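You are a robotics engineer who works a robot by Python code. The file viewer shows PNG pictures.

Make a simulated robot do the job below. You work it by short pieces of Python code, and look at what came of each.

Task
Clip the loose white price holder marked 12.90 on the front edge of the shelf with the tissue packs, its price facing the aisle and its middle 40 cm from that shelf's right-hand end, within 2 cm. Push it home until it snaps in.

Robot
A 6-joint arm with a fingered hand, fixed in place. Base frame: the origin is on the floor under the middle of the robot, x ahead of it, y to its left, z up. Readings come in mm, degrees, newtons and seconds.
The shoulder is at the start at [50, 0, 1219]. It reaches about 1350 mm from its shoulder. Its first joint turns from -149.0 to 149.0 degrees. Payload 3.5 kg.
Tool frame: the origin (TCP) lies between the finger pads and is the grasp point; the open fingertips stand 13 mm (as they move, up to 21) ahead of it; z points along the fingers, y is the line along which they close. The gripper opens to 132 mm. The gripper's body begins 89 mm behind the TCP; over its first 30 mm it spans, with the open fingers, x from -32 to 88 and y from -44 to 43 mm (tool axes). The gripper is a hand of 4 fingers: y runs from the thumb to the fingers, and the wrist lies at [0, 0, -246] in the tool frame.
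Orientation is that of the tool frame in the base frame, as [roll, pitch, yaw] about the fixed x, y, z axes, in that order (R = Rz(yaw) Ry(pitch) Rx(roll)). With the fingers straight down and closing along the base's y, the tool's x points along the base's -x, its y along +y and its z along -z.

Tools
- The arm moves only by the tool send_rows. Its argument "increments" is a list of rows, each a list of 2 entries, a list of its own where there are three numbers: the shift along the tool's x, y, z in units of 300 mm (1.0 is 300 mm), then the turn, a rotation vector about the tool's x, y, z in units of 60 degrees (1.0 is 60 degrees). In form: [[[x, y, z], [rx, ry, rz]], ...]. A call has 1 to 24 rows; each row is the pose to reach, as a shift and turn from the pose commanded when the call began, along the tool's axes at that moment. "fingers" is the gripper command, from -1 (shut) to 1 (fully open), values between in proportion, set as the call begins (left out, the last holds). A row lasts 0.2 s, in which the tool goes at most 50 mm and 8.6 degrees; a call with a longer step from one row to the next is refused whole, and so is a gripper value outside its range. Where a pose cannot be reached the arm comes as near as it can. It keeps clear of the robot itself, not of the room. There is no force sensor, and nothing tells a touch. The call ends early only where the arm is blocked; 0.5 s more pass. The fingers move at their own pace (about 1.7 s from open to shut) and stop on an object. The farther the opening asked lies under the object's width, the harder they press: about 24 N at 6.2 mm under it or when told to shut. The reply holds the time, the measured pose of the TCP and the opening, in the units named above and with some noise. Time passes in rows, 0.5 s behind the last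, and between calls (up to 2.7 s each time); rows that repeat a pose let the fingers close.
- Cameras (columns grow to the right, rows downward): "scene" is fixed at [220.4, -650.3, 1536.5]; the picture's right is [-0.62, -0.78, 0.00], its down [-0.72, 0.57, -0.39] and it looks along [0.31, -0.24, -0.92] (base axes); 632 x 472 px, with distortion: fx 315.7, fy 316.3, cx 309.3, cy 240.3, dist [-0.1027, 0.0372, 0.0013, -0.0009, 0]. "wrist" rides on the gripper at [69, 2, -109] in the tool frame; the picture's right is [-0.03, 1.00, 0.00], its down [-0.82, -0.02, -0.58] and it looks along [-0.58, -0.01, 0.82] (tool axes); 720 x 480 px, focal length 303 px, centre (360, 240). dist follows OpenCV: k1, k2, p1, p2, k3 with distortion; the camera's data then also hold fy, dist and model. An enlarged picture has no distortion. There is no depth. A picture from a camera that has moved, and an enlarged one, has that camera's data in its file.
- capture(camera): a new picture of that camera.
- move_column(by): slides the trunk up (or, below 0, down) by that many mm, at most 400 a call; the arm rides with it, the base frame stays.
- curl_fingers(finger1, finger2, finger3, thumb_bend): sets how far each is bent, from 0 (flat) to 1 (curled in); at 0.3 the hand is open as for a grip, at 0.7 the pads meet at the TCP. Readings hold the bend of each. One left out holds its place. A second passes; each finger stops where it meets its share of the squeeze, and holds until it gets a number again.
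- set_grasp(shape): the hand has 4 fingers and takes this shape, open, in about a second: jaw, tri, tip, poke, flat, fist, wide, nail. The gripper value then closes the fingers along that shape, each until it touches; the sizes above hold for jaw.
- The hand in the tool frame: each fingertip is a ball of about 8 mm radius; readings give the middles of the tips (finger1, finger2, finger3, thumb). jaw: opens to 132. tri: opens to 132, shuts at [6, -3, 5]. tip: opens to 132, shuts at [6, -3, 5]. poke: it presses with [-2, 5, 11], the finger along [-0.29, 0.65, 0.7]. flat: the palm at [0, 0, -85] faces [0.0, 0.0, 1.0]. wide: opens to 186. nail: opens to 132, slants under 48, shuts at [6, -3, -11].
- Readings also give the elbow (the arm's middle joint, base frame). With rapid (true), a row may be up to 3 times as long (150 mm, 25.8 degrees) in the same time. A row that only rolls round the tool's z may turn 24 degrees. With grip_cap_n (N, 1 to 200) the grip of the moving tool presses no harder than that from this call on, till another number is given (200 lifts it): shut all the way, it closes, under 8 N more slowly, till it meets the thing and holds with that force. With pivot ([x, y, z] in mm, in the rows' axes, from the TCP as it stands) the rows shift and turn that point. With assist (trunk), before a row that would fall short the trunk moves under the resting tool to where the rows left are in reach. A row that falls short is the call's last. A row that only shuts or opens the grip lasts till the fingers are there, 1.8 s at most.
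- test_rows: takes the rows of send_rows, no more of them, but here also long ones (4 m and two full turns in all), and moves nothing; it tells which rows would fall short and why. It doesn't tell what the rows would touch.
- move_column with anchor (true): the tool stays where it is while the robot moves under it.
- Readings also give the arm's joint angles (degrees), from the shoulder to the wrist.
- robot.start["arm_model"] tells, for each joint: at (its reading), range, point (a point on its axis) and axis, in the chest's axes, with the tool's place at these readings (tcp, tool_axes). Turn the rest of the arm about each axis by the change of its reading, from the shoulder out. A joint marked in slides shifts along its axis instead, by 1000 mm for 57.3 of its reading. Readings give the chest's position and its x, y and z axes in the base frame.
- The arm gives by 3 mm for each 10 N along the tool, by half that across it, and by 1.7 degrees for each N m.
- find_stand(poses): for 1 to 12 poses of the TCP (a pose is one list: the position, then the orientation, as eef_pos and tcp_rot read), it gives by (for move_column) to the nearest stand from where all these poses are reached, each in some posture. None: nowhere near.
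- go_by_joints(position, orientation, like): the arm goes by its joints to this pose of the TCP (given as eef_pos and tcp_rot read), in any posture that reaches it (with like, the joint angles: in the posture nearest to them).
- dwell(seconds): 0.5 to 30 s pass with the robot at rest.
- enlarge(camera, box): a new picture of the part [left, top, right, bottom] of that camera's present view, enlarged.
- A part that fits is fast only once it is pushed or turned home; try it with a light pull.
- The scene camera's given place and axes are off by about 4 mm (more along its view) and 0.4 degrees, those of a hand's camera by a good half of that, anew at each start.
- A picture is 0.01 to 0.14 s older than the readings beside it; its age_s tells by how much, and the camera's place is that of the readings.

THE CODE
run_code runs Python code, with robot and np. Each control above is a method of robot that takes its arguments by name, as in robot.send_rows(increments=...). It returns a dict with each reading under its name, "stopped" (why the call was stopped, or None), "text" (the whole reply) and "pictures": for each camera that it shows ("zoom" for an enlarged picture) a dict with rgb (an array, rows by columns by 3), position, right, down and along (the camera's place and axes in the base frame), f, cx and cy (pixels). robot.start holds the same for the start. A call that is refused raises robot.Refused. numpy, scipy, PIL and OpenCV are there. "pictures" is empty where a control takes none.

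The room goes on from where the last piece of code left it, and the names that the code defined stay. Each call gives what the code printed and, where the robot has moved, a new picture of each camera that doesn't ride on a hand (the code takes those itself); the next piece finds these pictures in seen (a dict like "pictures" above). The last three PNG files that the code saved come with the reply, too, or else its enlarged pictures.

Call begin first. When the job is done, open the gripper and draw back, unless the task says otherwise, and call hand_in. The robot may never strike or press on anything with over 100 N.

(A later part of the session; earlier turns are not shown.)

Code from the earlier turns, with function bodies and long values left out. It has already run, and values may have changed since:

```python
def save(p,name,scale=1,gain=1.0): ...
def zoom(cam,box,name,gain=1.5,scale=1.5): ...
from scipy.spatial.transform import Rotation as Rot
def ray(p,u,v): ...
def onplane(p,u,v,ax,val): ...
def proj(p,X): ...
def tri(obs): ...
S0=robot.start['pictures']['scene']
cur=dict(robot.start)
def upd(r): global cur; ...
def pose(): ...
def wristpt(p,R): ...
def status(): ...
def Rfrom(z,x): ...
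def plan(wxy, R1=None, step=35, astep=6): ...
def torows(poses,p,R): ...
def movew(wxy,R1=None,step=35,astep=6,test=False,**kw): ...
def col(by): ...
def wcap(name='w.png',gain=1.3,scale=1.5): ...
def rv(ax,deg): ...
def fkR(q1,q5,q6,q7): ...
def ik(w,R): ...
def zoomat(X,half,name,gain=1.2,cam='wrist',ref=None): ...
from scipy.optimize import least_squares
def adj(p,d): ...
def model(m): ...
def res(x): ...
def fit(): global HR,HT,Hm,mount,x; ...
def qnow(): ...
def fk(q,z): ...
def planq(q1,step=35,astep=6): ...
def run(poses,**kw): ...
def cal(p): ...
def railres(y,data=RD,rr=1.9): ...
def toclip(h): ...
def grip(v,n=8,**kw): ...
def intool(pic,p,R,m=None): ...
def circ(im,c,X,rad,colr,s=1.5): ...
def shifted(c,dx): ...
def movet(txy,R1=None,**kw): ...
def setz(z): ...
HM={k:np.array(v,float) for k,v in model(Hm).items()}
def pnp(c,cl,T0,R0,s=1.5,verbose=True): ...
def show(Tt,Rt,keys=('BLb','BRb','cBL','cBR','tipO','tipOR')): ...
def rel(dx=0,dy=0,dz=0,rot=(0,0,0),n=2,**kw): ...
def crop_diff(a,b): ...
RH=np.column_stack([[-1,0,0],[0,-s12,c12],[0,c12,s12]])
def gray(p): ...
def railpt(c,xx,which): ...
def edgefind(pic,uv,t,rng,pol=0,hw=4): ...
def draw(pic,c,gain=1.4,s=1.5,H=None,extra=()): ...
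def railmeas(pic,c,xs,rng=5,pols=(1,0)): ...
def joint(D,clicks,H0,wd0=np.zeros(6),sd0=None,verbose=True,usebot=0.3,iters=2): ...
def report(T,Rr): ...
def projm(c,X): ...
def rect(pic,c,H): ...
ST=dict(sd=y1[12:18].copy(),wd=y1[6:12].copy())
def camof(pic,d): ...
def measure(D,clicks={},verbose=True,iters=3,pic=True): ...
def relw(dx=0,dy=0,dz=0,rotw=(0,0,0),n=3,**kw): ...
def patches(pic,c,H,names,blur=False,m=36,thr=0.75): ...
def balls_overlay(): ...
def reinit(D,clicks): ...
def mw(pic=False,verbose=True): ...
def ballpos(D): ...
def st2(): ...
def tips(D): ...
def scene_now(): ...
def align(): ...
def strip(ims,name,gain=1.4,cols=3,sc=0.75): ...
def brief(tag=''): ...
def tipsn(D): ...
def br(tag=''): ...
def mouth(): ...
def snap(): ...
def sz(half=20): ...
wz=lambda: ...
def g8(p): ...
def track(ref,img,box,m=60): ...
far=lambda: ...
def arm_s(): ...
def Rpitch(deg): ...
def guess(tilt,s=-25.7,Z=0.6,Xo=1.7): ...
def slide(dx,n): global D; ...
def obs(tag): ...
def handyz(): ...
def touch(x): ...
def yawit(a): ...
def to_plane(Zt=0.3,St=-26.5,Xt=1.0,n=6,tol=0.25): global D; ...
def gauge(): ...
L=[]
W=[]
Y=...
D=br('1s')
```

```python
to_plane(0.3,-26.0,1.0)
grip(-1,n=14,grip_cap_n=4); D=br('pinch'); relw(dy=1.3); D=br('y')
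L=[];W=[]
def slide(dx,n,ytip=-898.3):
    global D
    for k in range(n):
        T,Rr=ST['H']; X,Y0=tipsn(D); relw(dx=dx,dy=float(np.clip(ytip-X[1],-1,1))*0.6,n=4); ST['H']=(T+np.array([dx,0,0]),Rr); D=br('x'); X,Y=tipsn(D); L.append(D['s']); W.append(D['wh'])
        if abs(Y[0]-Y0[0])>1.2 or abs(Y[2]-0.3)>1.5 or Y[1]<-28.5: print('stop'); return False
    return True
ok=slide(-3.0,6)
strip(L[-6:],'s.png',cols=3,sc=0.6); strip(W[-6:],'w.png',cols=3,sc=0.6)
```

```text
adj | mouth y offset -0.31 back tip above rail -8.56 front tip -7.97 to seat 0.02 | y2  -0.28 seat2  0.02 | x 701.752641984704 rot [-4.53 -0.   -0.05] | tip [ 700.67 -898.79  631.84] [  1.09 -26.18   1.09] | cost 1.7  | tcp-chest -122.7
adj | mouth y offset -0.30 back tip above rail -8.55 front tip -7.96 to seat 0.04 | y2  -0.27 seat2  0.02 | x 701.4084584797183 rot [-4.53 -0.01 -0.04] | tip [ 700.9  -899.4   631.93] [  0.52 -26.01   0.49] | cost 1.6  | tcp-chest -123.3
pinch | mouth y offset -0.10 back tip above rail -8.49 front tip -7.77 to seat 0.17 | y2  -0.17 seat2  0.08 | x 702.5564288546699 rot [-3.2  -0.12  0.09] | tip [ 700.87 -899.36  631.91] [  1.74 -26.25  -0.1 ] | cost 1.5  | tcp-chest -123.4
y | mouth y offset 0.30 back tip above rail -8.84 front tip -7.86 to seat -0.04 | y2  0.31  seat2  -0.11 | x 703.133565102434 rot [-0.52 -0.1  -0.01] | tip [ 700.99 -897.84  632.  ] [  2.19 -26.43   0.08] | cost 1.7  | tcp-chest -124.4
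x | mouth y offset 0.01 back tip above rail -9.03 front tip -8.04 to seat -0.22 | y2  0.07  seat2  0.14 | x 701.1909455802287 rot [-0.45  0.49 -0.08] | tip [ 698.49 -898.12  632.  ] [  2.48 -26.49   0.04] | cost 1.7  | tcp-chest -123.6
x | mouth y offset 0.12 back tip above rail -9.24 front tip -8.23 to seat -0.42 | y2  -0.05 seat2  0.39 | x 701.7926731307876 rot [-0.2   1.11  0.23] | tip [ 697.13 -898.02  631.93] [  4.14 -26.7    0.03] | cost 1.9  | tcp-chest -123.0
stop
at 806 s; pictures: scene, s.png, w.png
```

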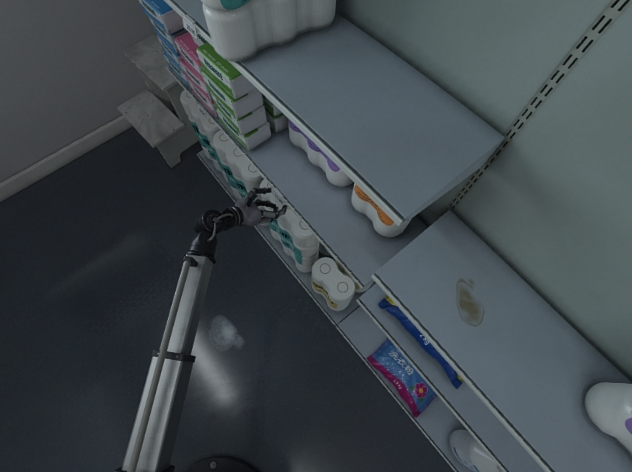

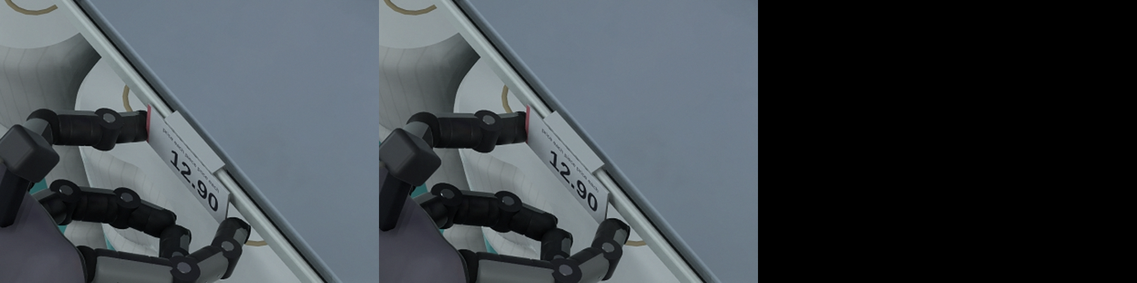

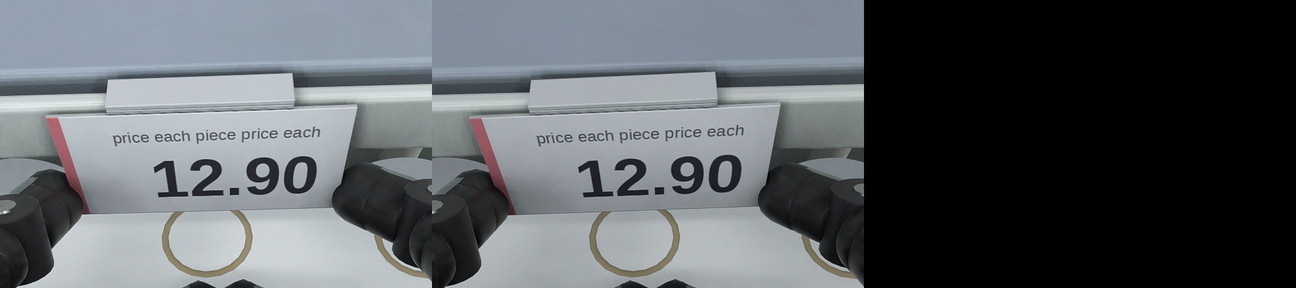

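```python
relw(dx=3.0); D=br('unload')
col(3.2); D=br('up'); m,z,t=mouth(); col(6.4-z); D=br('up')
L=[];W=[]
ok=slide(-3.0,5,ytip=-897.8)
strip(L[-6:],'s.png',cols=3,sc=0.6); strip(W[-6:],'w.png',cols=3,sc=0.6)
```

```text
unload | mouth y offset 0.12 back tip above rail -9.06 front tip -8.06 to seat -0.25 | y2  -0.08 seat2  0.25 | x 701.3529420532801 rot [-0.32  0.67  0.27] | tip [ 698.06 -898.87  631.96] [  2.96 -26.45  -0.73] | cost 1.7  | tcp-chest -123.3
up | mouth y offset 0.16 back tip above rail -8.96 front tip -7.97 to seat -0.15 | y2  -0.06 seat2  0.24 | x 701.938819317323 rot [-0.33  0.53  0.31] | tip [ 698.92 -898.75  634.21] [  2.78 -24.3   -0.19] | cost 1.5  | tcp-chest -122.0
up | mouth y offset 0.32 back tip above rail -8.73 front tip -7.67 to seat 0.12 | y2  -0.21 seat2  0.01 | x 700.8877089568379 rot [ 0.21 -0.14  0.72] | tip [ 698.82 -897.83  639.89] [  2.04 -18.99   1.75] | cost 1.9  | tcp-chest -122.8
x | mouth y offset 0.38 back tip above rail -8.85 front tip -7.79 to seat -0.01 | y2  -0.25 seat2  0.12 | x 701.3602777151638 rot [0.25 0.17 0.86] | tip [ 697.73 -897.65  639.67] [  3.49 -19.25   1.88] | cost 1.6  | tcp-chest -124.5
stop
at 809 s; pictures: scene, s.png, w.png
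```

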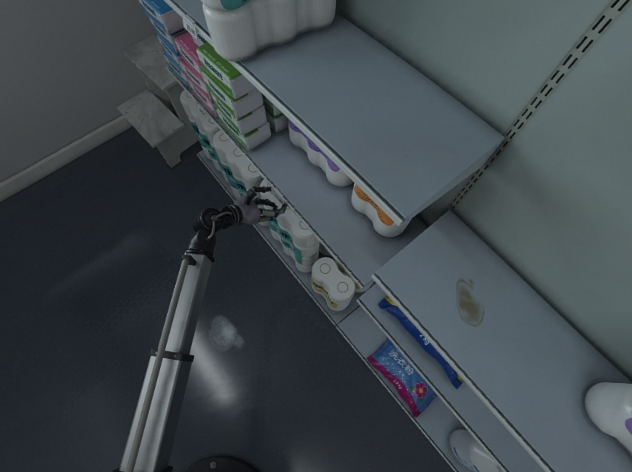

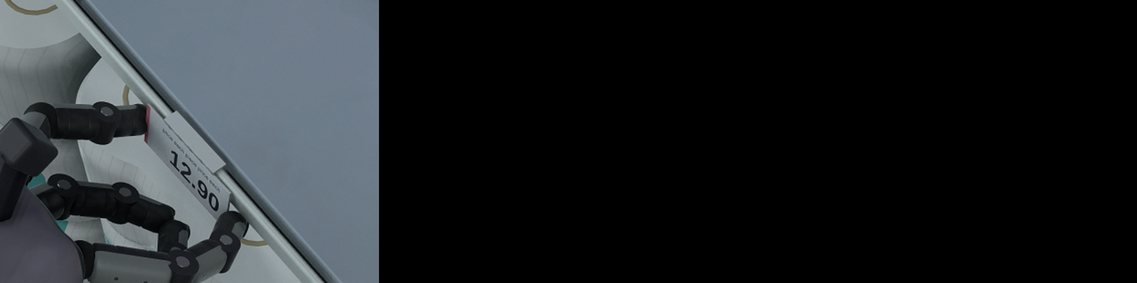

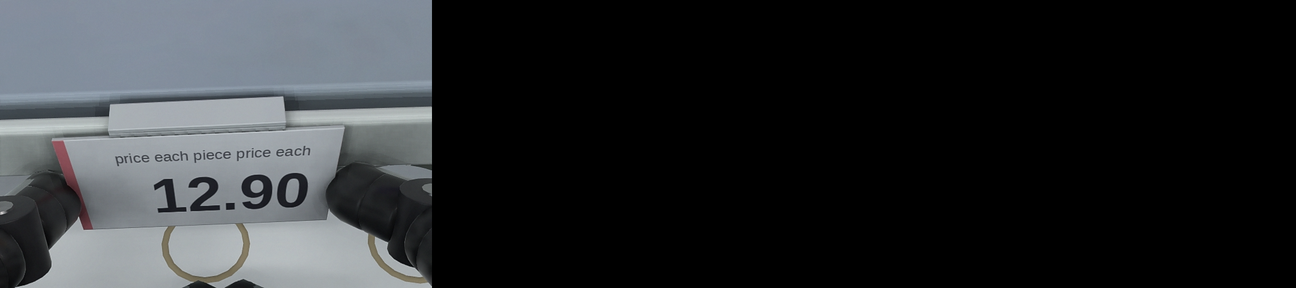

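```python
col(-2.0); grip(0.33,n=7); D=br('open'); col(-5.5); relw(dx=2.0); D=br('low')
to_plane(0.3,-27.0,0.8)
save(D['wh'],'w.png',1.2,1.4); save(D['s'],'s.png',1.3,1.6)
```

```text
open | mouth y offset 0.34 back tip above rail -8.95 front tip -7.91 to seat -0.11 | y2  -0.25 seat2  0.22 | x 700.543452295636 rot [0.14 0.45 0.81] | tip [ 694.97 -898.13  639.63] [  5.35 -19.22   1.47] | cost 1.4  | tcp-chest -125.1
low | mouth y offset 0.35 back tip above rail -8.95 front tip -7.90 to seat -0.11 | y2  -0.25 seat2  0.20 | x 701.0816147851921 rot [0.13 0.43 0.82] | tip [ 696.9  -899.73  634.42] [  3.95 -23.95  -1.21] | cost 1.4  | tcp-chest -123.0
adj | mouth y offset 0.40 back tip above rail -8.92 front tip -7.88 to seat -0.08 | y2  -0.25 seat2  0.19 | x 701.5675261157145 rot [0.1  0.37 0.88] | tip [ 700.89 -898.67  631.11] [  0.43 -27.37  -0.92] | cost 1.7  | tcp-chest -120.6
adj | mouth y offset 0.35 back tip above rail -8.96 front tip -7.92 to seat -0.13 | y2  -0.26 seat2  0.18 | x 701.356924117494 rot [0.12 0.42 0.83] | tip [ 701.22 -897.96  631.07] [ -0.14 -27.53  -0.21] | cost 1.7  | tcp-chest -122.0
adj | mouth y offset 0.34 back tip above rail -8.98 front tip -7.93 to seat -0.14 | y2  -0.28 seat2  0.16 | x 700.9743145339417 rot [0.18 0.4  0.85] | tip [ 699.99 -897.53  631.09] [  0.7  -27.61   0.21] | cost 1.7  | tcp-chest -120.7
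at 817 s; pictures: scene, w.png, s.png
```

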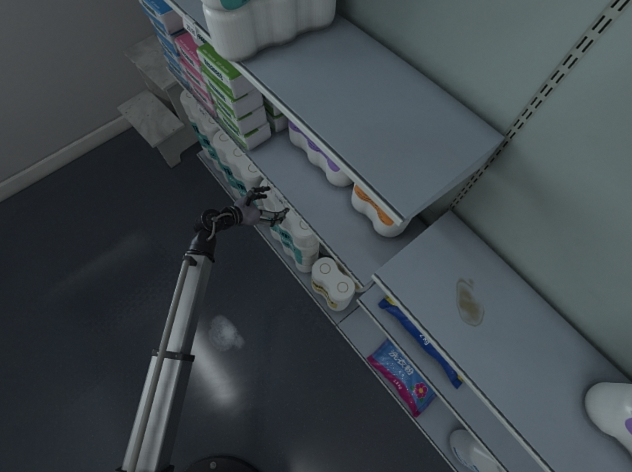

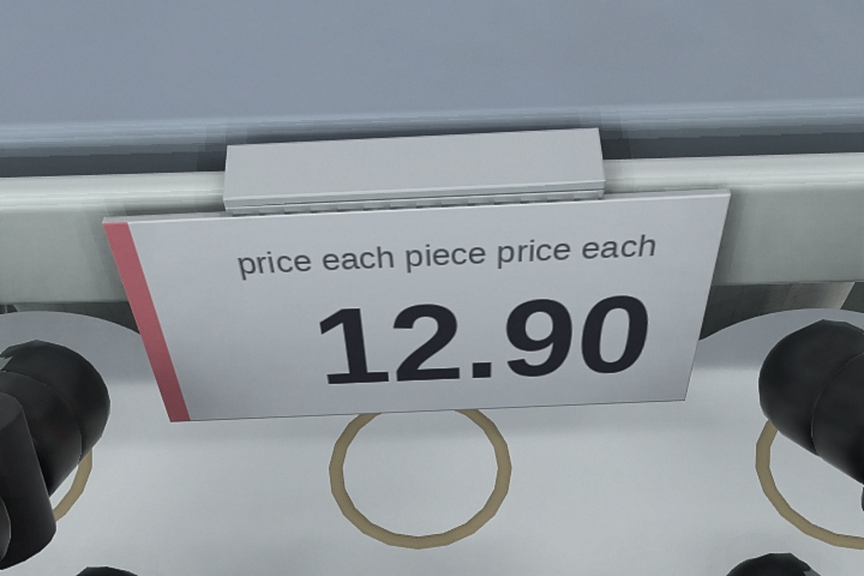

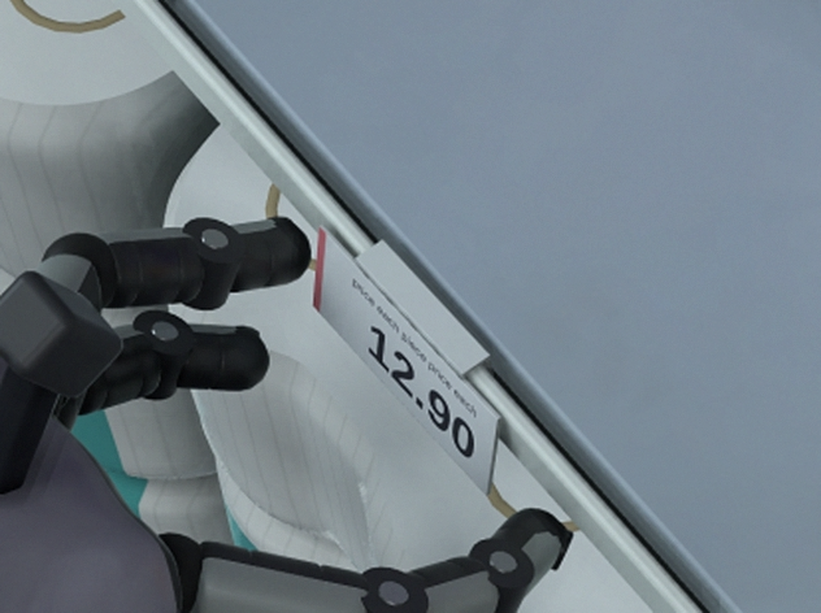

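```python
L=[];W=[]
grip(-1,n=14,grip_cap_n=5); D=br('pinch5N')
X,Y=tipsn(D)
if abs(Y[2]-0.3)<0.7:
    grip(-1,n=4,grip_cap_n=10); D=br('pinch10N')
    for k in range(5):
        X,Y=tipsn(D); m,z,t=mouth()
        if z>2.0 or X[2]>637 or abs(Y[2]-0.3)>1.5: break
        col(1.6); D=br('up'); L.append(D['s']); W.append(D['wh']); print('   gauge %.4f'%gauge())
strip(L[-4:],'s.png',cols=2); strip(W[-4:],'w.png',cols=2)
```

```text
pinch5N | mouth y offset 0.31 back tip above rail -9.03 front tip -8.00 to seat -0.20 | y2  -0.24 seat2  0.24 | x 700.9800991048431 rot [0.06 0.61 0.74] | tip [ 699.41 -896.91  630.83] [  1.2 -28.    0.8] | cost 1.7  | tcp-chest -121.2
pinch10N | mouth y offset 0.42 back tip above rail -8.97 front tip -7.95 to seat -0.15 | y2  -0.35 seat2  0.29 | x 701.2823820703173 rot [-0.15  0.59  1.05] | tip [ 699.93 -896.42  630.77] [  0.94 -28.17   1.35] | cost 1.7  | tcp-chest -121.1
up | mouth y offset 0.52 back tip above rail -8.89 front tip -7.88 to seat -0.07 | y2  -0.44 seat2  0.25 | x 701.4550781885479 rot [-0.12  0.43  1.31] | tip [ 700.47 -896.21  632.59] [  0.63 -26.45   1.9 ] | cost 1.6  | tcp-chest -124.2
   gauge -0.0004
at 822 s; pictures: scene, s.png, w.png
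```

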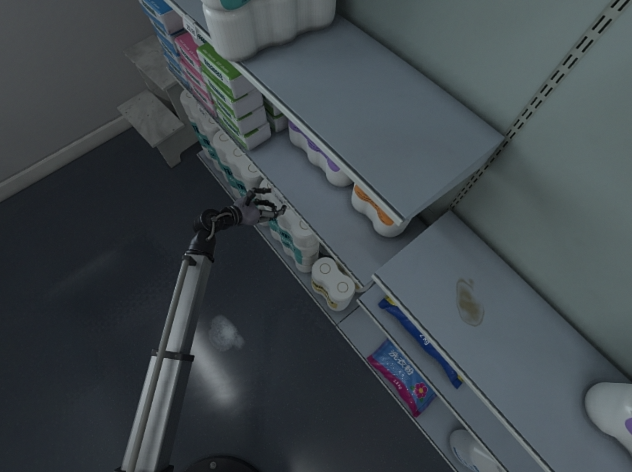

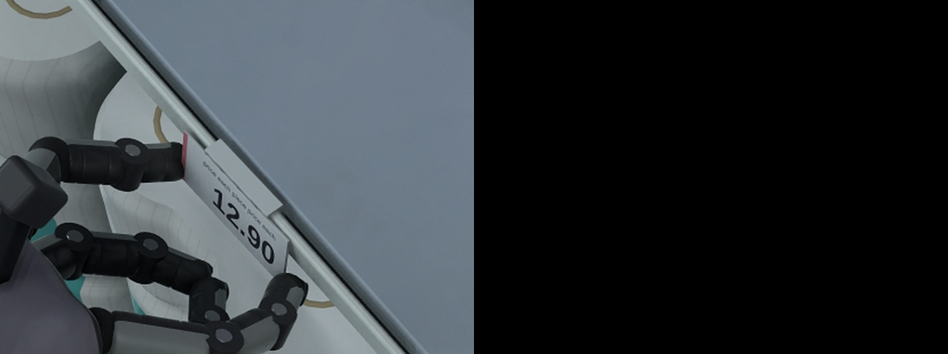

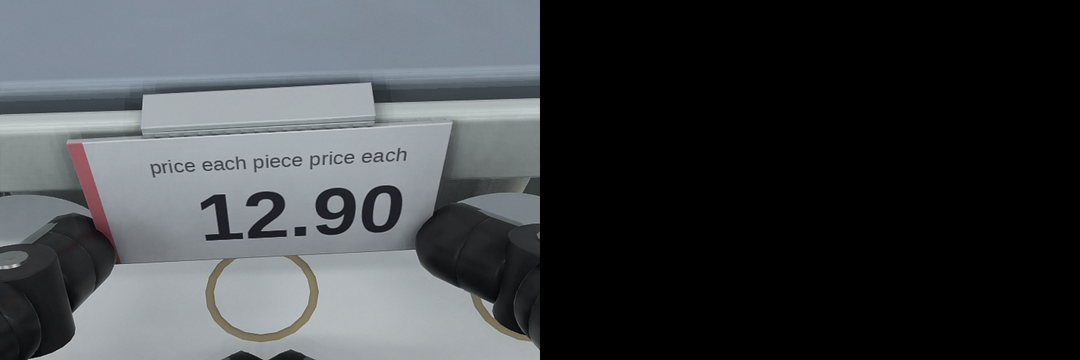

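```python
grip(0.33,n=7); D=br('open'); yawit(1.3); print(cur['tcp_rot']); D=br('yawed')
to_plane(0.2,-27.0,0.8)
L=[];W=[]
grip(-1,n=14,grip_cap_n=5); D=br('pinch5N')
X,Y=tipsn(D)
if abs(Y[2]-0.2)<0.6:
    grip(-1,n=4,grip_cap_n=10); D=br('pinch10N')
    for k in range(5):
        X,Y=tipsn(D); m,z,t=mouth()
        if z>2.0 or X[2]>637 or abs(Y[2]-0.3)>1.5: break
        col(1.6); D=br('up'); L.append(D['s']); W.append(D['wh']); print('   gauge %.4f'%gauge())
L.append(D['s']); W.append(D['wh'])
strip(L[-4:],'s.png',cols=2); strip(W[-4:],'w.png',cols=2)
```

```text
open | mouth y offset 0.38 back tip above rail -8.94 front tip -7.92 to seat -0.12 | y2  -0.30 seat2  0.29 | x 701.5053288650466 rot [-0.08  0.55  0.92] | tip [ 700.27 -896.6   632.84] [  0.88 -26.14   1.55] | cost 1.6  | tcp-chest -123.8
[-179.7, -60.5, -89.0]
yawed | mouth y offset 0.39 back tip above rail -8.94 front tip -7.91 to seat -0.11 | y2  -0.29 seat2  0.29 | x 701.7286687587683 rot [-0.07  0.55  0.94] | tip [ 701.09 -896.39  632.06] [  0.28 -26.94   1.58] | cost 1.6  | tcp-chest -122.2
adj | mouth y offset 0.39 back tip above rail -8.94 front tip -7.91 to seat -0.11 | y2  -0.30 seat2  0.28 | x 701.3462097155619 rot [-0.03  0.53  0.94] | tip [ 699.91 -897.29  632.36] [  1.09 -26.47   0.76] | cost 1.6  | tcp-chest -122.1
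adj | mouth y offset 0.39 back tip above rail -8.94 front tip -7.92 to seat -0.12 | y2  -0.30 seat2  0.28 | x 701.3846709749013 rot [-0.03  0.54  0.94] | tip [ 700.15 -897.27  632.36] [  0.89 -26.46   0.78] | cost 1.6  | tcp-chest -122.1
adj | mouth y offset 0.36 back tip above rail -8.95 front tip -7.93 to seat -0.12 | y2  -0.28 seat2  0.32 | x 702.0424475445861 rot [-0.16  0.6   0.87] | tip [ 700.92 -898.82  632.6 ] [  0.78 -25.91  -0.64] | cost 1.6  | tcp-chest -122.1
adj | mouth y offset 0.37 back tip above rail -8.95 front tip -7.93 to seat -0.12 | y2  -0.29 seat2  0.29 | x 701.8614822872416 rot [-0.07  0.57  0.91] | tip [ 700.02 -897.74  632.49] [  1.49 -26.25   0.38] | cost 1.6  | tcp-chest -122.2
pinch5N | mouth y offset 0.36 back tip above rail -8.88 front tip -7.84 to seat -0.05 | y2  -0.25 seat2  0.38 | x 701.8537813081068 rot [0.14 0.58 0.84] | tip [ 700.35 -897.98  632.38] [  1.16 -26.41   0.01] | cost 1.7  | tcp-chest -122.3
pinch10N | mouth y offset 0.35 back tip above rail -8.86 front tip -7.81 to seat -0.02 | y2  -0.24 seat2  0.43 | x 701.8510917923795 rot [0.19 0.62 0.81] | tip [ 700.34 -897.97  632.42] [  1.16 -26.41  -0.  ] | cost 1.6  | tcp-chest -122.3
up | mouth y offset 0.34 back tip above rail -8.87 front tip -7.82 to seat -0.03 | y2  -0.24 seat2  0.44 | x 701.5895751214688 rot [0.22 0.64 0.79] | tip [ 699.74 -898.16  633.93] [  1.5  -24.9    0.13] | cost 1.7  | tcp-chest -121.4
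   gauge -0.0004
up | mouth y offset 0.34 back tip above rail -8.87 front tip -7.82 to seat -0.03 | y2  -0.20 seat2  0.50 | x 702.1213460778006 rot [0.21 0.72 0.73] | tip [ 700.83 -898.35  634.33] [  0.93 -24.48  -0.  ] | cost 1.6  | tcp-chest -120.7
   gauge -0.0005
up | mouth y offset -0.34 back tip above rail -8.30 front tip -7.19 to seat 0.57 | y2  0.49  seat2  1.46 | x 701.2272363058254 rot [ 0.87  1.21 -1.14] | tip [ 700.21 -898.37  635.8 ] [  0.63 -23.88  -0.11] | cost 1.6  | tcp-chest -121.9
   gauge -0.0006
up | mouth y offset -0.37 back tip above rail -7.89 front tip -6.78 to seat 0.98 | y2  0.54  seat2  1.83 | x 701.2404175118523 rot [ 0.75  1.16 -1.26] | tip [ 700.16 -898.29  636.65] [  0.73 -23.43   0.09] | cost 1.5  | tcp-chest -122.7
   gauge -0.0008
up | mouth y offset -0.60 back tip above rail -7.54 front tip -6.52 to seat 1.28 | y2  0.72  seat2  3.03 | x 702.2353691144564 rot [-0.13  2.39 -1.8 ] | tip [ 699.98 -896.47  639.71] [  1.63 -21.5    2.59] | cost 1.8  | tcp-chest -121.0
   gauge -0.0004
at 837 s; pictures: scene, s.png, w.png
```

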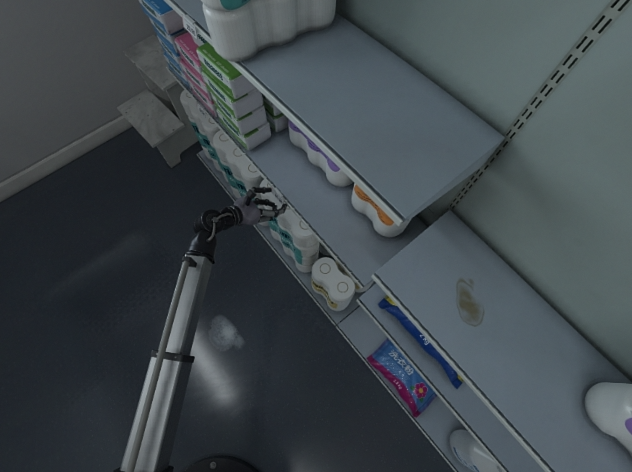

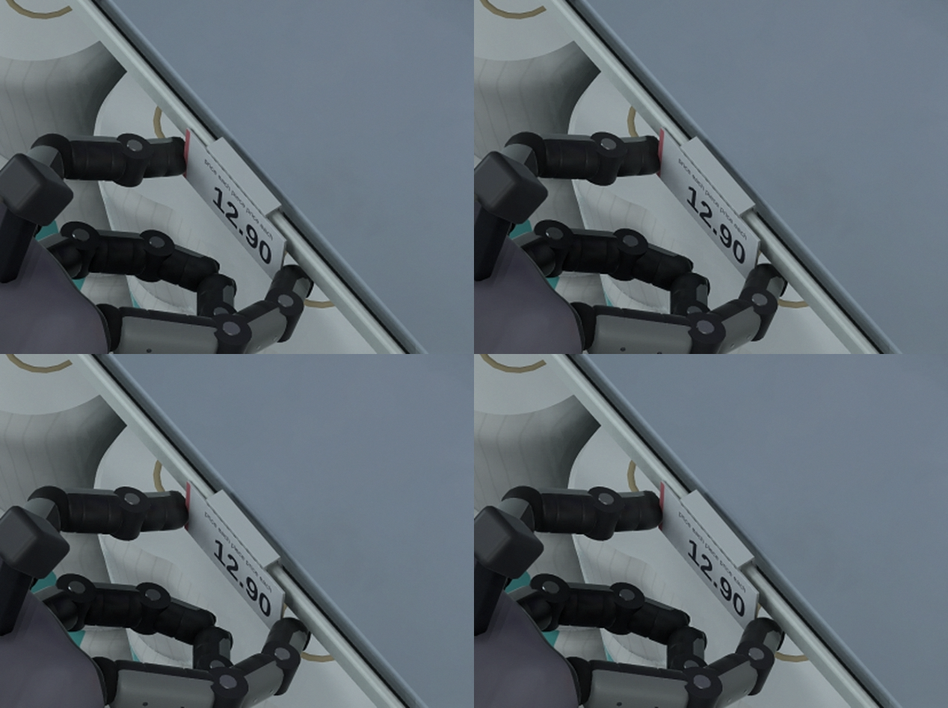

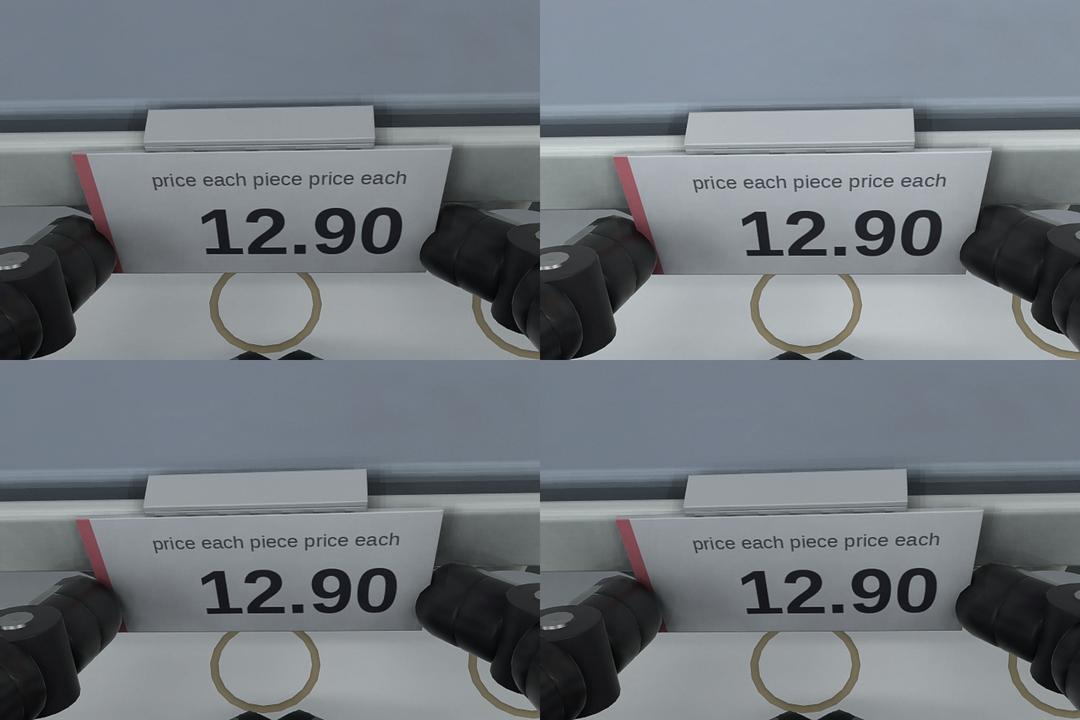

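```python
grip(0.33,n=7); D=br('open'); upd(robot.dwell(seconds=1)); D=br('1s')
save(D['wh'],'w.png',1.2,1.4); save(D['s'],'s.png',1.3,1.6)
```

```text
open | mouth y offset -0.18 back tip above rail -7.56 front tip -6.56 to seat 1.24 | y2  0.47  seat2  3.43 | x 701.0137553736364 rot [-0.18  2.98 -0.87] | tip [ 697.97 -896.25  640.19] [  2.11 -21.29   2.8 ] | cost 1.8  | tcp-chest -120.4
1s | mouth y offset -0.28 back tip above rail -7.79 front tip -6.79 to seat 1.01 | y2  0.39  seat2  3.49 | x 701.893582135337 rot [-0.2   3.38 -0.92] | tip [ 700.72 -896.6   639.78] [  0.08 -21.46   2.53] | cost 1.7  | tcp-chest -120.8
at 841 s; pictures: scene, w.png, s.png
```

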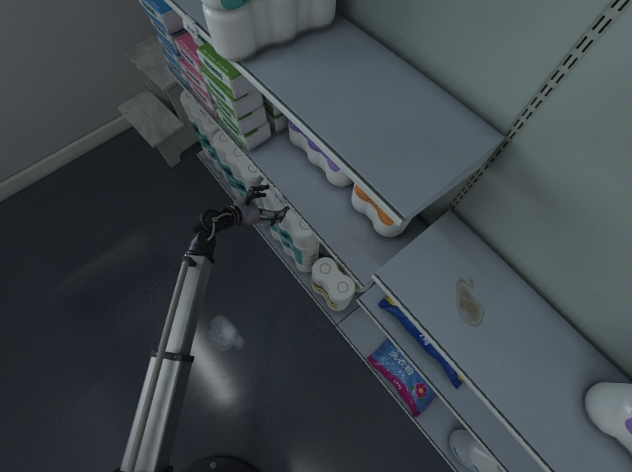

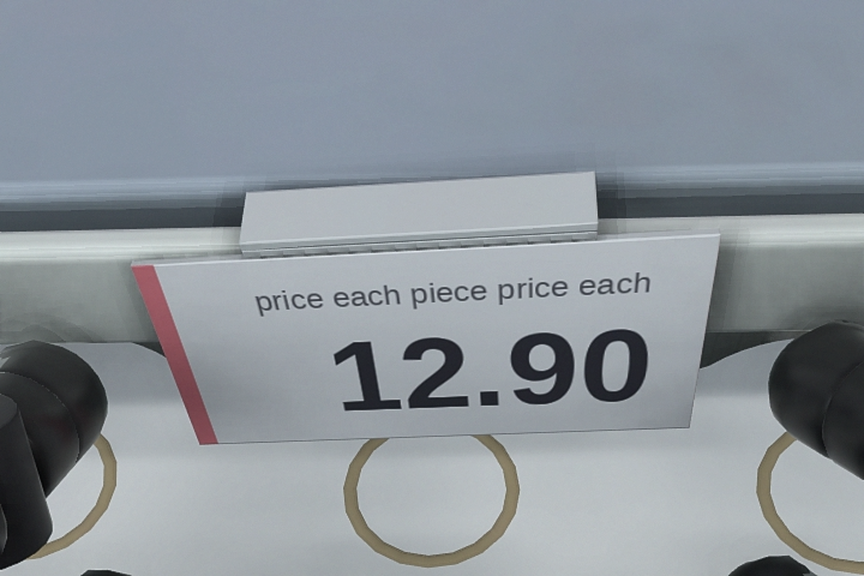

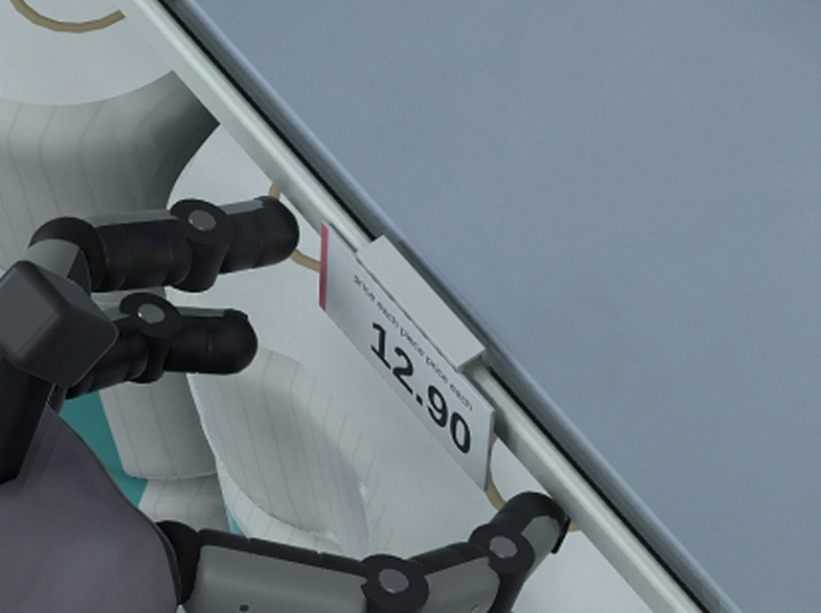

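```python
col(-5.5); yawit(-1.7); print(cur['tcp_rot']); D=br('yawed')
to_plane(0.2,-27.0,0.3)
L=[];W=[]
grip(-1,n=14,grip_cap_n=5); D=br('pinch5N')
X,Y=tipsn(D)
if abs(Y[2]-0.2)<0.6:
    grip(-1,n=4,grip_cap_n=11); D=br('pinch11N')
    for k in range(5):
        X,Y=tipsn(D); m,z,t=mouth()
        if z>5.0 or X[2]>638 or abs(Y[2]-0.3)>1.5: break
        col(1.6); D=br('up'); L.append(D['s']); W.append(D['wh']); print('   gauge %.4f'%gauge())
L.append(D['s']); W.append(D['wh'])
strip(L[-4:],'s.png',cols=2); strip(W[-4:],'w.png',cols=2)
```

```text
[-179.4, -60.4, -90.6]
yawed | mouth y offset -0.29 back tip above rail -7.82 front tip -6.81 to seat 0.99 | y2  0.39  seat2  3.47 | x 701.2550342681247 rot [-0.19  3.4  -0.93] | tip [ 700.   -897.41  635.64] [ -0.1  -25.33   0.9 ] | cost 1.8  | tcp-chest -120.4
adj | mouth y offset -0.30 back tip above rail -7.82 front tip -6.82 to seat 0.98 | y2  0.38  seat2  3.46 | x 701.5942134357763 rot [-0.2   3.38 -0.91] | tip [ 699.43 -898.04  633.26] [  0.66 -27.56  -0.22] | cost 1.7  | tcp-chest -120.2
adj | mouth y offset -0.32 back tip above rail -7.84 front tip -6.84 to seat 0.96 | y2  0.39  seat2  3.46 | x 702.0728775270669 rot [-0.22  3.42 -0.96] | tip [ 700.74 -897.31  633.24] [ -0.18 -27.68   0.54] | cost 1.5  | tcp-chest -120.0
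adj | mouth y offset -0.34 back tip above rail -7.86 front tip -6.86 to seat 0.94 | y2  0.37  seat2  3.45 | x 701.3649210320849 rot [-0.16  3.43 -0.96] | tip [ 699.38 -898.13  633.3 ] [  0.47 -27.48  -0.27] | cost 1.5  | tcp-chest -121.1
adj | mouth y offset -0.34 back tip above rail -7.87 front tip -6.86 to seat 0.94 | y2  0.37  seat2  3.45 | x 701.3564575712485 rot [-0.16  3.43 -0.96] | tip [ 699.38 -898.14  633.31] [  0.46 -27.47  -0.28] | cost 1.5  | tcp-chest -121.1
adj | mouth y offset -0.33 back tip above rail -7.86 front tip -6.85 to seat 0.94 | y2  0.37  seat2  3.45 | x 701.3573248697869 rot [-0.16  3.42 -0.96] | tip [ 699.38 -898.14  633.31] [  0.46 -27.47  -0.28] | cost 1.5  | tcp-chest -121.1
adj | mouth y offset -0.28 back tip above rail -7.81 front tip -6.81 to seat 0.99 | y2  0.39  seat2  3.47 | x 701.6204010850885 rot [-0.23  3.39 -0.92] | tip [ 699.35 -896.52  633.24] [  0.79 -27.9    1.27] | cost 1.5  | tcp-chest -119.2
pinch5N | mouth y offset -0.28 back tip above rail -7.79 front tip -6.79 to seat 1.01 | y2  0.39  seat2  3.46 | x 701.6606236152735 rot [-0.25  3.34 -0.91] | tip [ 699.12 -896.68  633.54] [  1.09 -27.6    1.16] | cost 1.6  | tcp-chest -119.2
at 852 s; pictures: scene, s.png, w.png
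```

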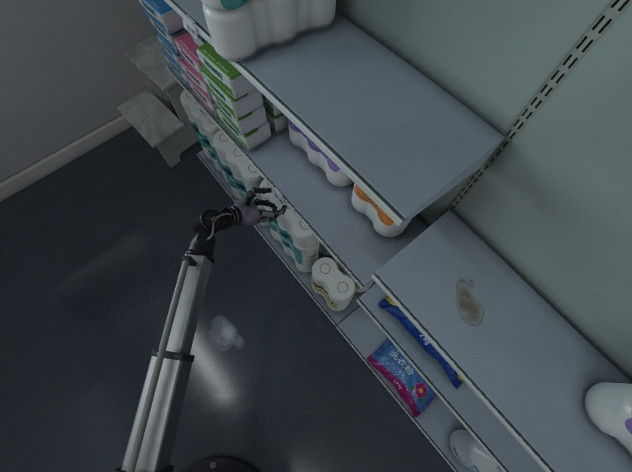

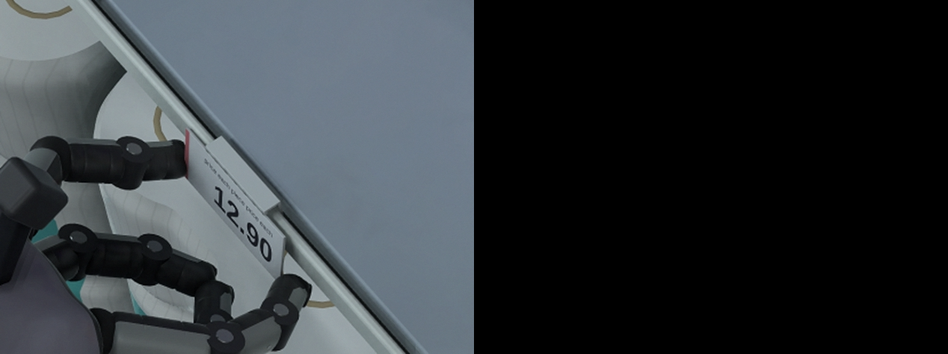

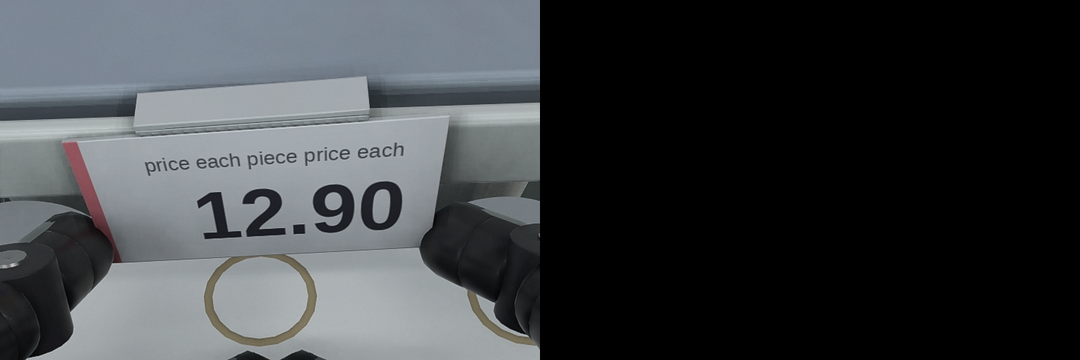

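```python
for k in range(4):
    X,Y=tipsn(D)
    if abs(Y[2]-0.2)<0.35: break
    relw(dy=-(Y[2]-0.2)); D=br('adj')
X,Y=tipsn(D); L=[];W=[]
if abs(Y[2]-0.2)<0.6:
    grip(-1,n=4,grip_cap_n=11); D=br('pinch11N')
    for k in range(5):
        X,Y=tipsn(D); m,z,t=mouth()
        if z>5.0 or X[2]>638 or abs(Y[2]-0.3)>1.5: break
        col(1.6); D=br('up'); L.append(D['s']); W.append(D['wh']); print('   gauge %.4f'%gauge())
L.append(D['s']); W.append(D['wh'])
strip(L[-4:],'s.png',cols=2); strip(W[-4:],'w.png',cols=2)
```

```text
adj | mouth y offset -0.34 back tip above rail -7.66 front tip -6.67 to seat 1.14 | y2  0.38  seat2  3.31 | x 701.4141778905728 rot [-0.36  2.96 -0.98] | tip [ 699.91 -897.84  633.33] [  0.21 -27.5    0.09] | cost 1.5  | tcp-chest -121.4
pinch11N | mouth y offset -0.44 back tip above rail -7.67 front tip -6.66 to seat 1.14 | y2  0.50  seat2  3.30 | x 702.0577251494515 rot [-0.17  2.95 -1.29] | tip [ 700.29 -898.45  633.29] [  0.49 -27.44  -0.6 ] | cost 1.7  | tcp-chest -120.6
up | mouth y offset -0.44 back tip above rail -7.64 front tip -6.57 to seat 1.20 | y2  0.52  seat2  3.37 | x 701.1639420262849 rot [ 0.44  2.96 -1.32] | tip [ 699.3  -898.37  634.64] [  0.65 -26.26  -0.49] | cost 1.5  | tcp-chest -123.5
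   gauge -0.0004
up | mouth y offset -0.46 back tip above rail -7.58 front tip -6.50 to seat 1.26 | y2  0.56  seat2  3.53 | x 702.6648973332262 rot [ 0.54  3.09 -1.41] | tip [ 701.2  -898.68  635.09] [  0.22 -25.85  -0.75] | cost 1.6  | tcp-chest -123.0
   gauge -0.0005
up | mouth y offset -0.48 back tip above rail -6.82 front tip -5.72 to seat 2.03 | y2  0.60  seat2  4.47 | x 702.2066324008072 rot [ 0.78  3.32 -1.49] | tip [ 700.26 -898.9   636.43] [  0.62 -25.37  -0.96] | cost 1.5  | tcp-chest -121.7
   gauge -0.0006
up | mouth y offset -6.77 back tip above rail -27.88 front tip -26.77 to seat -19.03 | y2  -5.63 seat2  -16.71 | x 702.8713095860377 rot [ 0.86  3.15 -1.58] | tip [ 700.01 -898.67  638.79] [ 3.08 -4.01 10.5 ] | cost 1.0  | tcp-chest -121.9
   gauge -0.0004
at 856 s; pictures: scene, s.png, w.png
```

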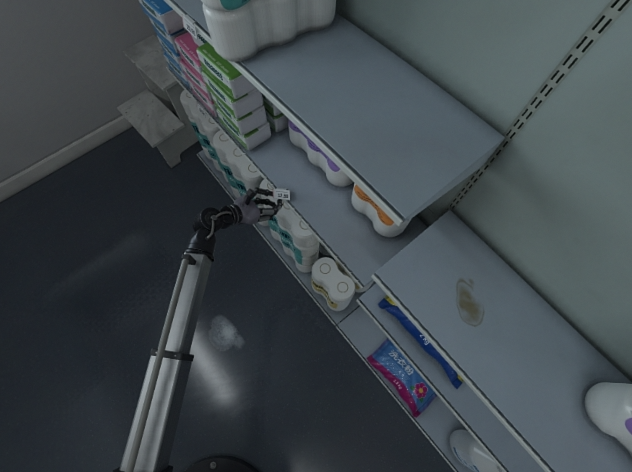

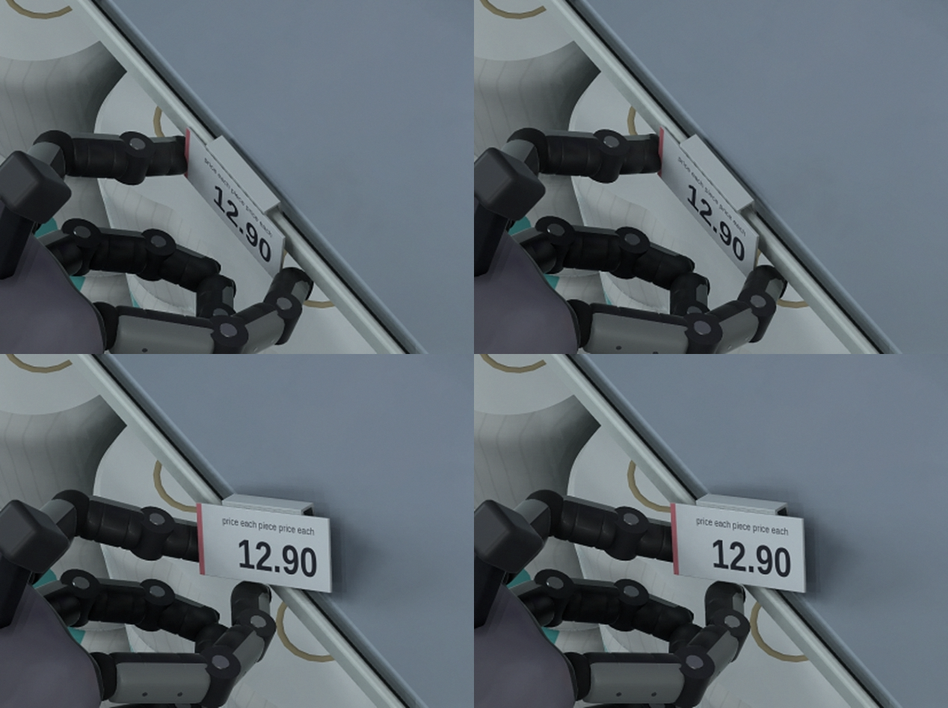

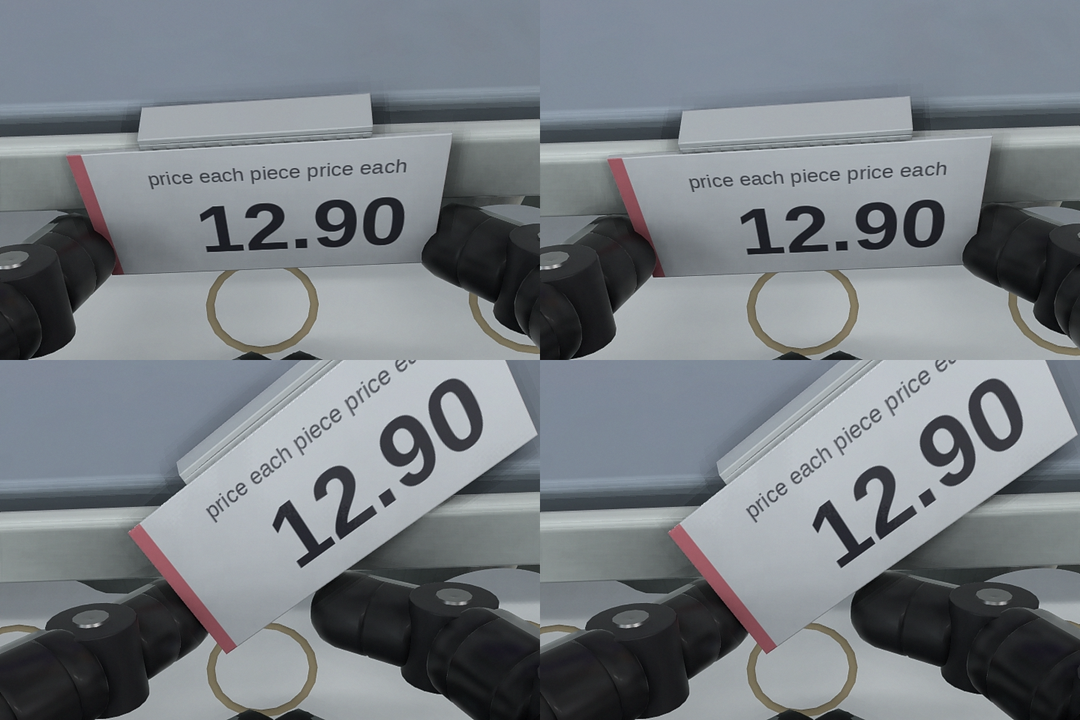

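```python
st2()
wcap('w.png',1.4,1.5)
zoomat([695,-915,665],130,'z1.png',1.5)
u,v=proj(S0,[690,-915,665]); s=robot.enlarge(camera='scene',box=[int(u-24),int(v-18),int(u+24),int(v+18)])['pictures']['zoom']; save(s,'s.png',1.8,1.8)
```

```text
tcp [ 699.8 -884.9  625.7] rot [-179.3, -60.5, -91.0] chest z 747.6 tcp-chest -121.9 q [-51.1, -51.5, 153.7] gap 27.5 [[18.0, 22.2, 1.8], [-18.0, 6.8, 4.9], [-17.7, -5.2, 6.1], [18.8, -25.7, 3.7]]
at 856 s; pictures: w.png, z1.png, s.png
```

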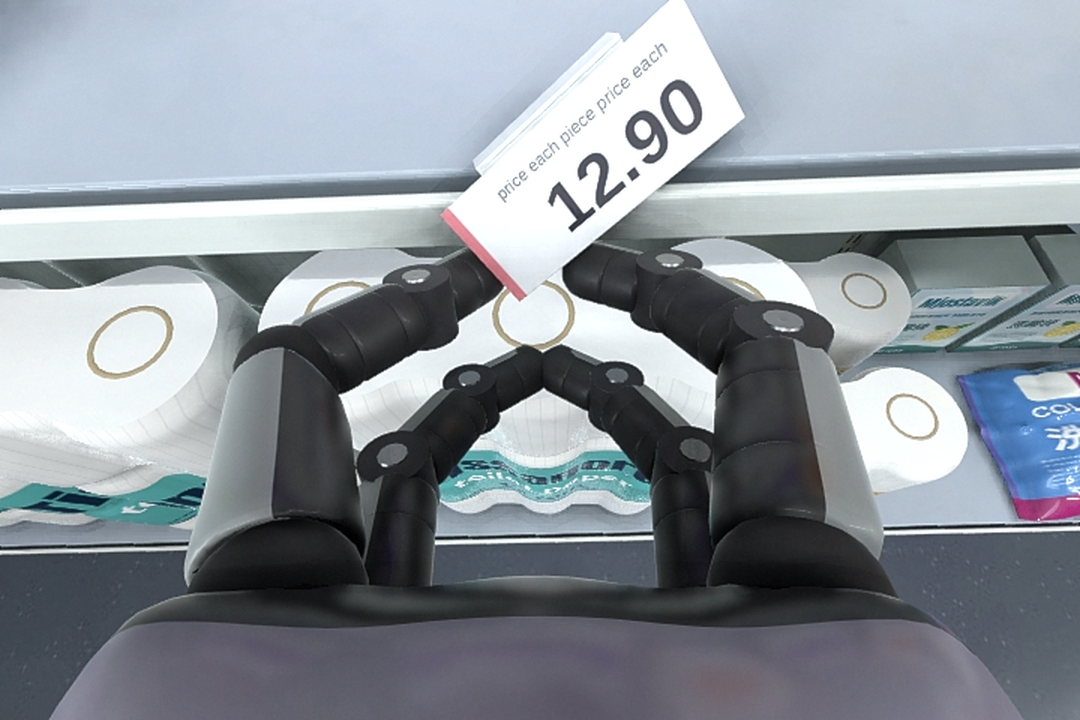

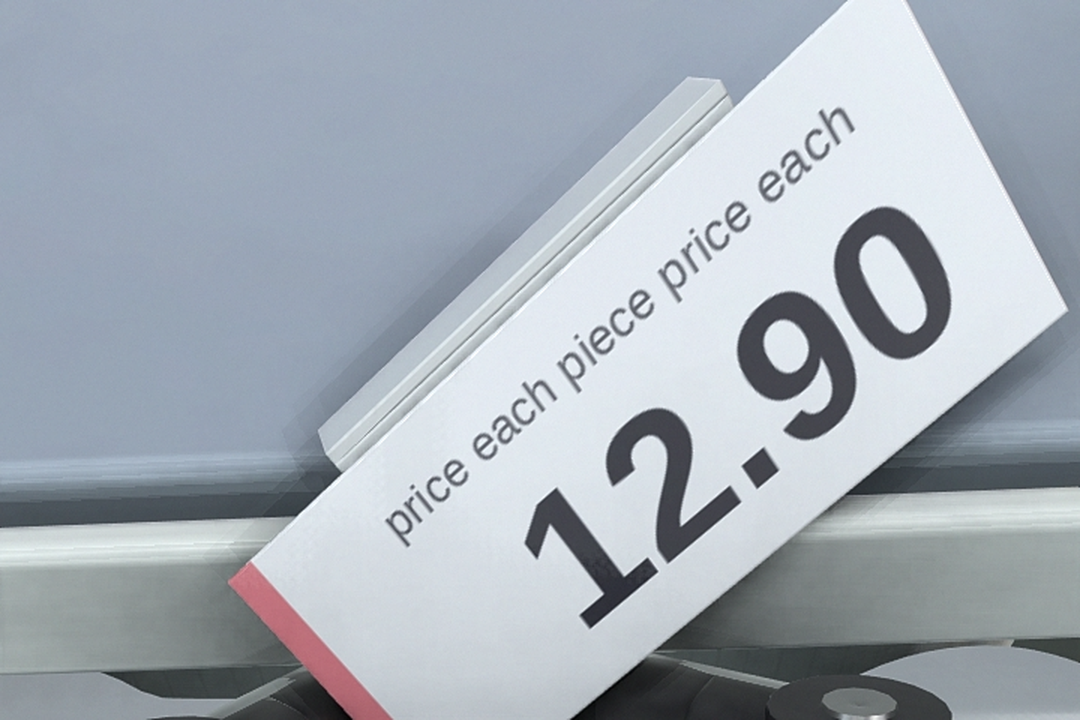

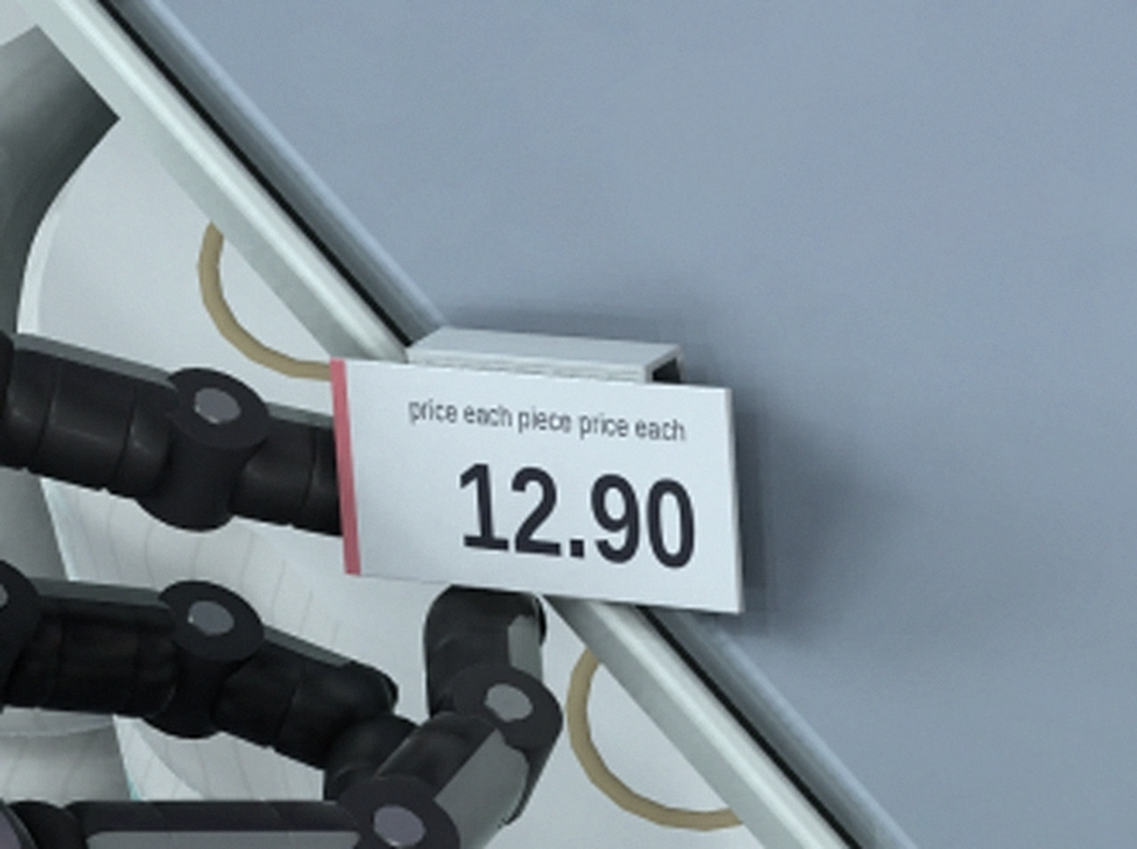

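```python
wp=robot.capture(camera='wrist')['pictures']['wrist']
cw=adj(wp,mount+ST['wd']/0.7); cs=adj(s,ST['sd'])
def fitH(obs,T0,R0):
    def Hof(y): return T0+y[:3],Rot.from_rotvec(np.radians(y[3:6])).as_matrix()@R0
    def f(y):
        T,Rr=Hof(y); out=[]
        for c,cl,sc,sig in obs:
            for nm,uv in cl.items(): out+=list((proj(c,T+Rr@HM[nm])-((np.array(uv)+0.5)/sc-0.5))/sig)
        return np.array(out)
    so=least_squares(f,np.zeros(6)); print('res',np.round(so.fun,1)); return Hof(so.x)
R0=Rot.from_rotvec([0,0,np.radians(30)]).as_matrix()@Rot.from_rotvec([np.radians(45),0,0]).as_matrix()@RH
T,Rr=fitH([(cw,{'TL':(441,213),'BL':(521,300),'BR':(746,118),'cBL':(473,161),'cBR':(607,32)},1.5,0.7),(cs,{'TL':(331,360),'TR':(729,389),'BR':(741,612),'BL':(346,572),'cBL':(443,327),'cBR':(680,345)},1.8,2.0)],np.array([690,-915,668.]),R0)
print(T,Rr)
for k in ['TL','TR','BL','BR','cBL','cBR','tipO','tipOR','TLb','BLb','BRb']: print(k,T+Rr@HM[k])
print('com',T+Rr@np.array([0,-10.5,-2.0]))
p,R=pose()
for f in cur['fingertips']: print(p+R@np.array(f))
print(wp.get('age_s'),s.get('age_s'))
```

```text
res [ 2.2  2.   0.3  0.7 -1.  -0.   2.3 -0.7  2.3  1.5 -1.1 -3.1 -1.  -1.4 -0.4 -1.8 -0.5 -2.6 -0.6 -2.6 -0.1 -2. ]
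[ 695.36 -915.86  675.  ] [[-0.79  0.6  -0.09]
 [-0.42 -0.43  0.8 ]
 [ 0.44  0.67  0.59]]
TL [ 723.13 -901.28  659.45]
TR [ 667.59 -930.44  690.55]
BL [ 705.13 -888.33  639.44]
BR [ 649.58 -917.49  670.54]
cBL [ 715.08 -915.34  663.34]
cBR [ 681.7  -932.87  682.03]
tipO [ 709.33 -912.76  655.49]
tipOR [ 675.95 -930.28  674.18]
TLb [ 723.23 -902.18  658.77]
BLb [ 705.22 -889.23  638.76]
BRb [ 649.68 -918.4   669.86]
com [ 689.2  -912.91  666.77]
[ 677.44 -895.18  640.35]
[ 693.14 -880.26  607.58]
[ 705.13 -881.53  607.32]
[ 725.33 -897.55  640.4 ]
0.03 0.075
at 856 s; pictures: none, as the robot has not moved
```

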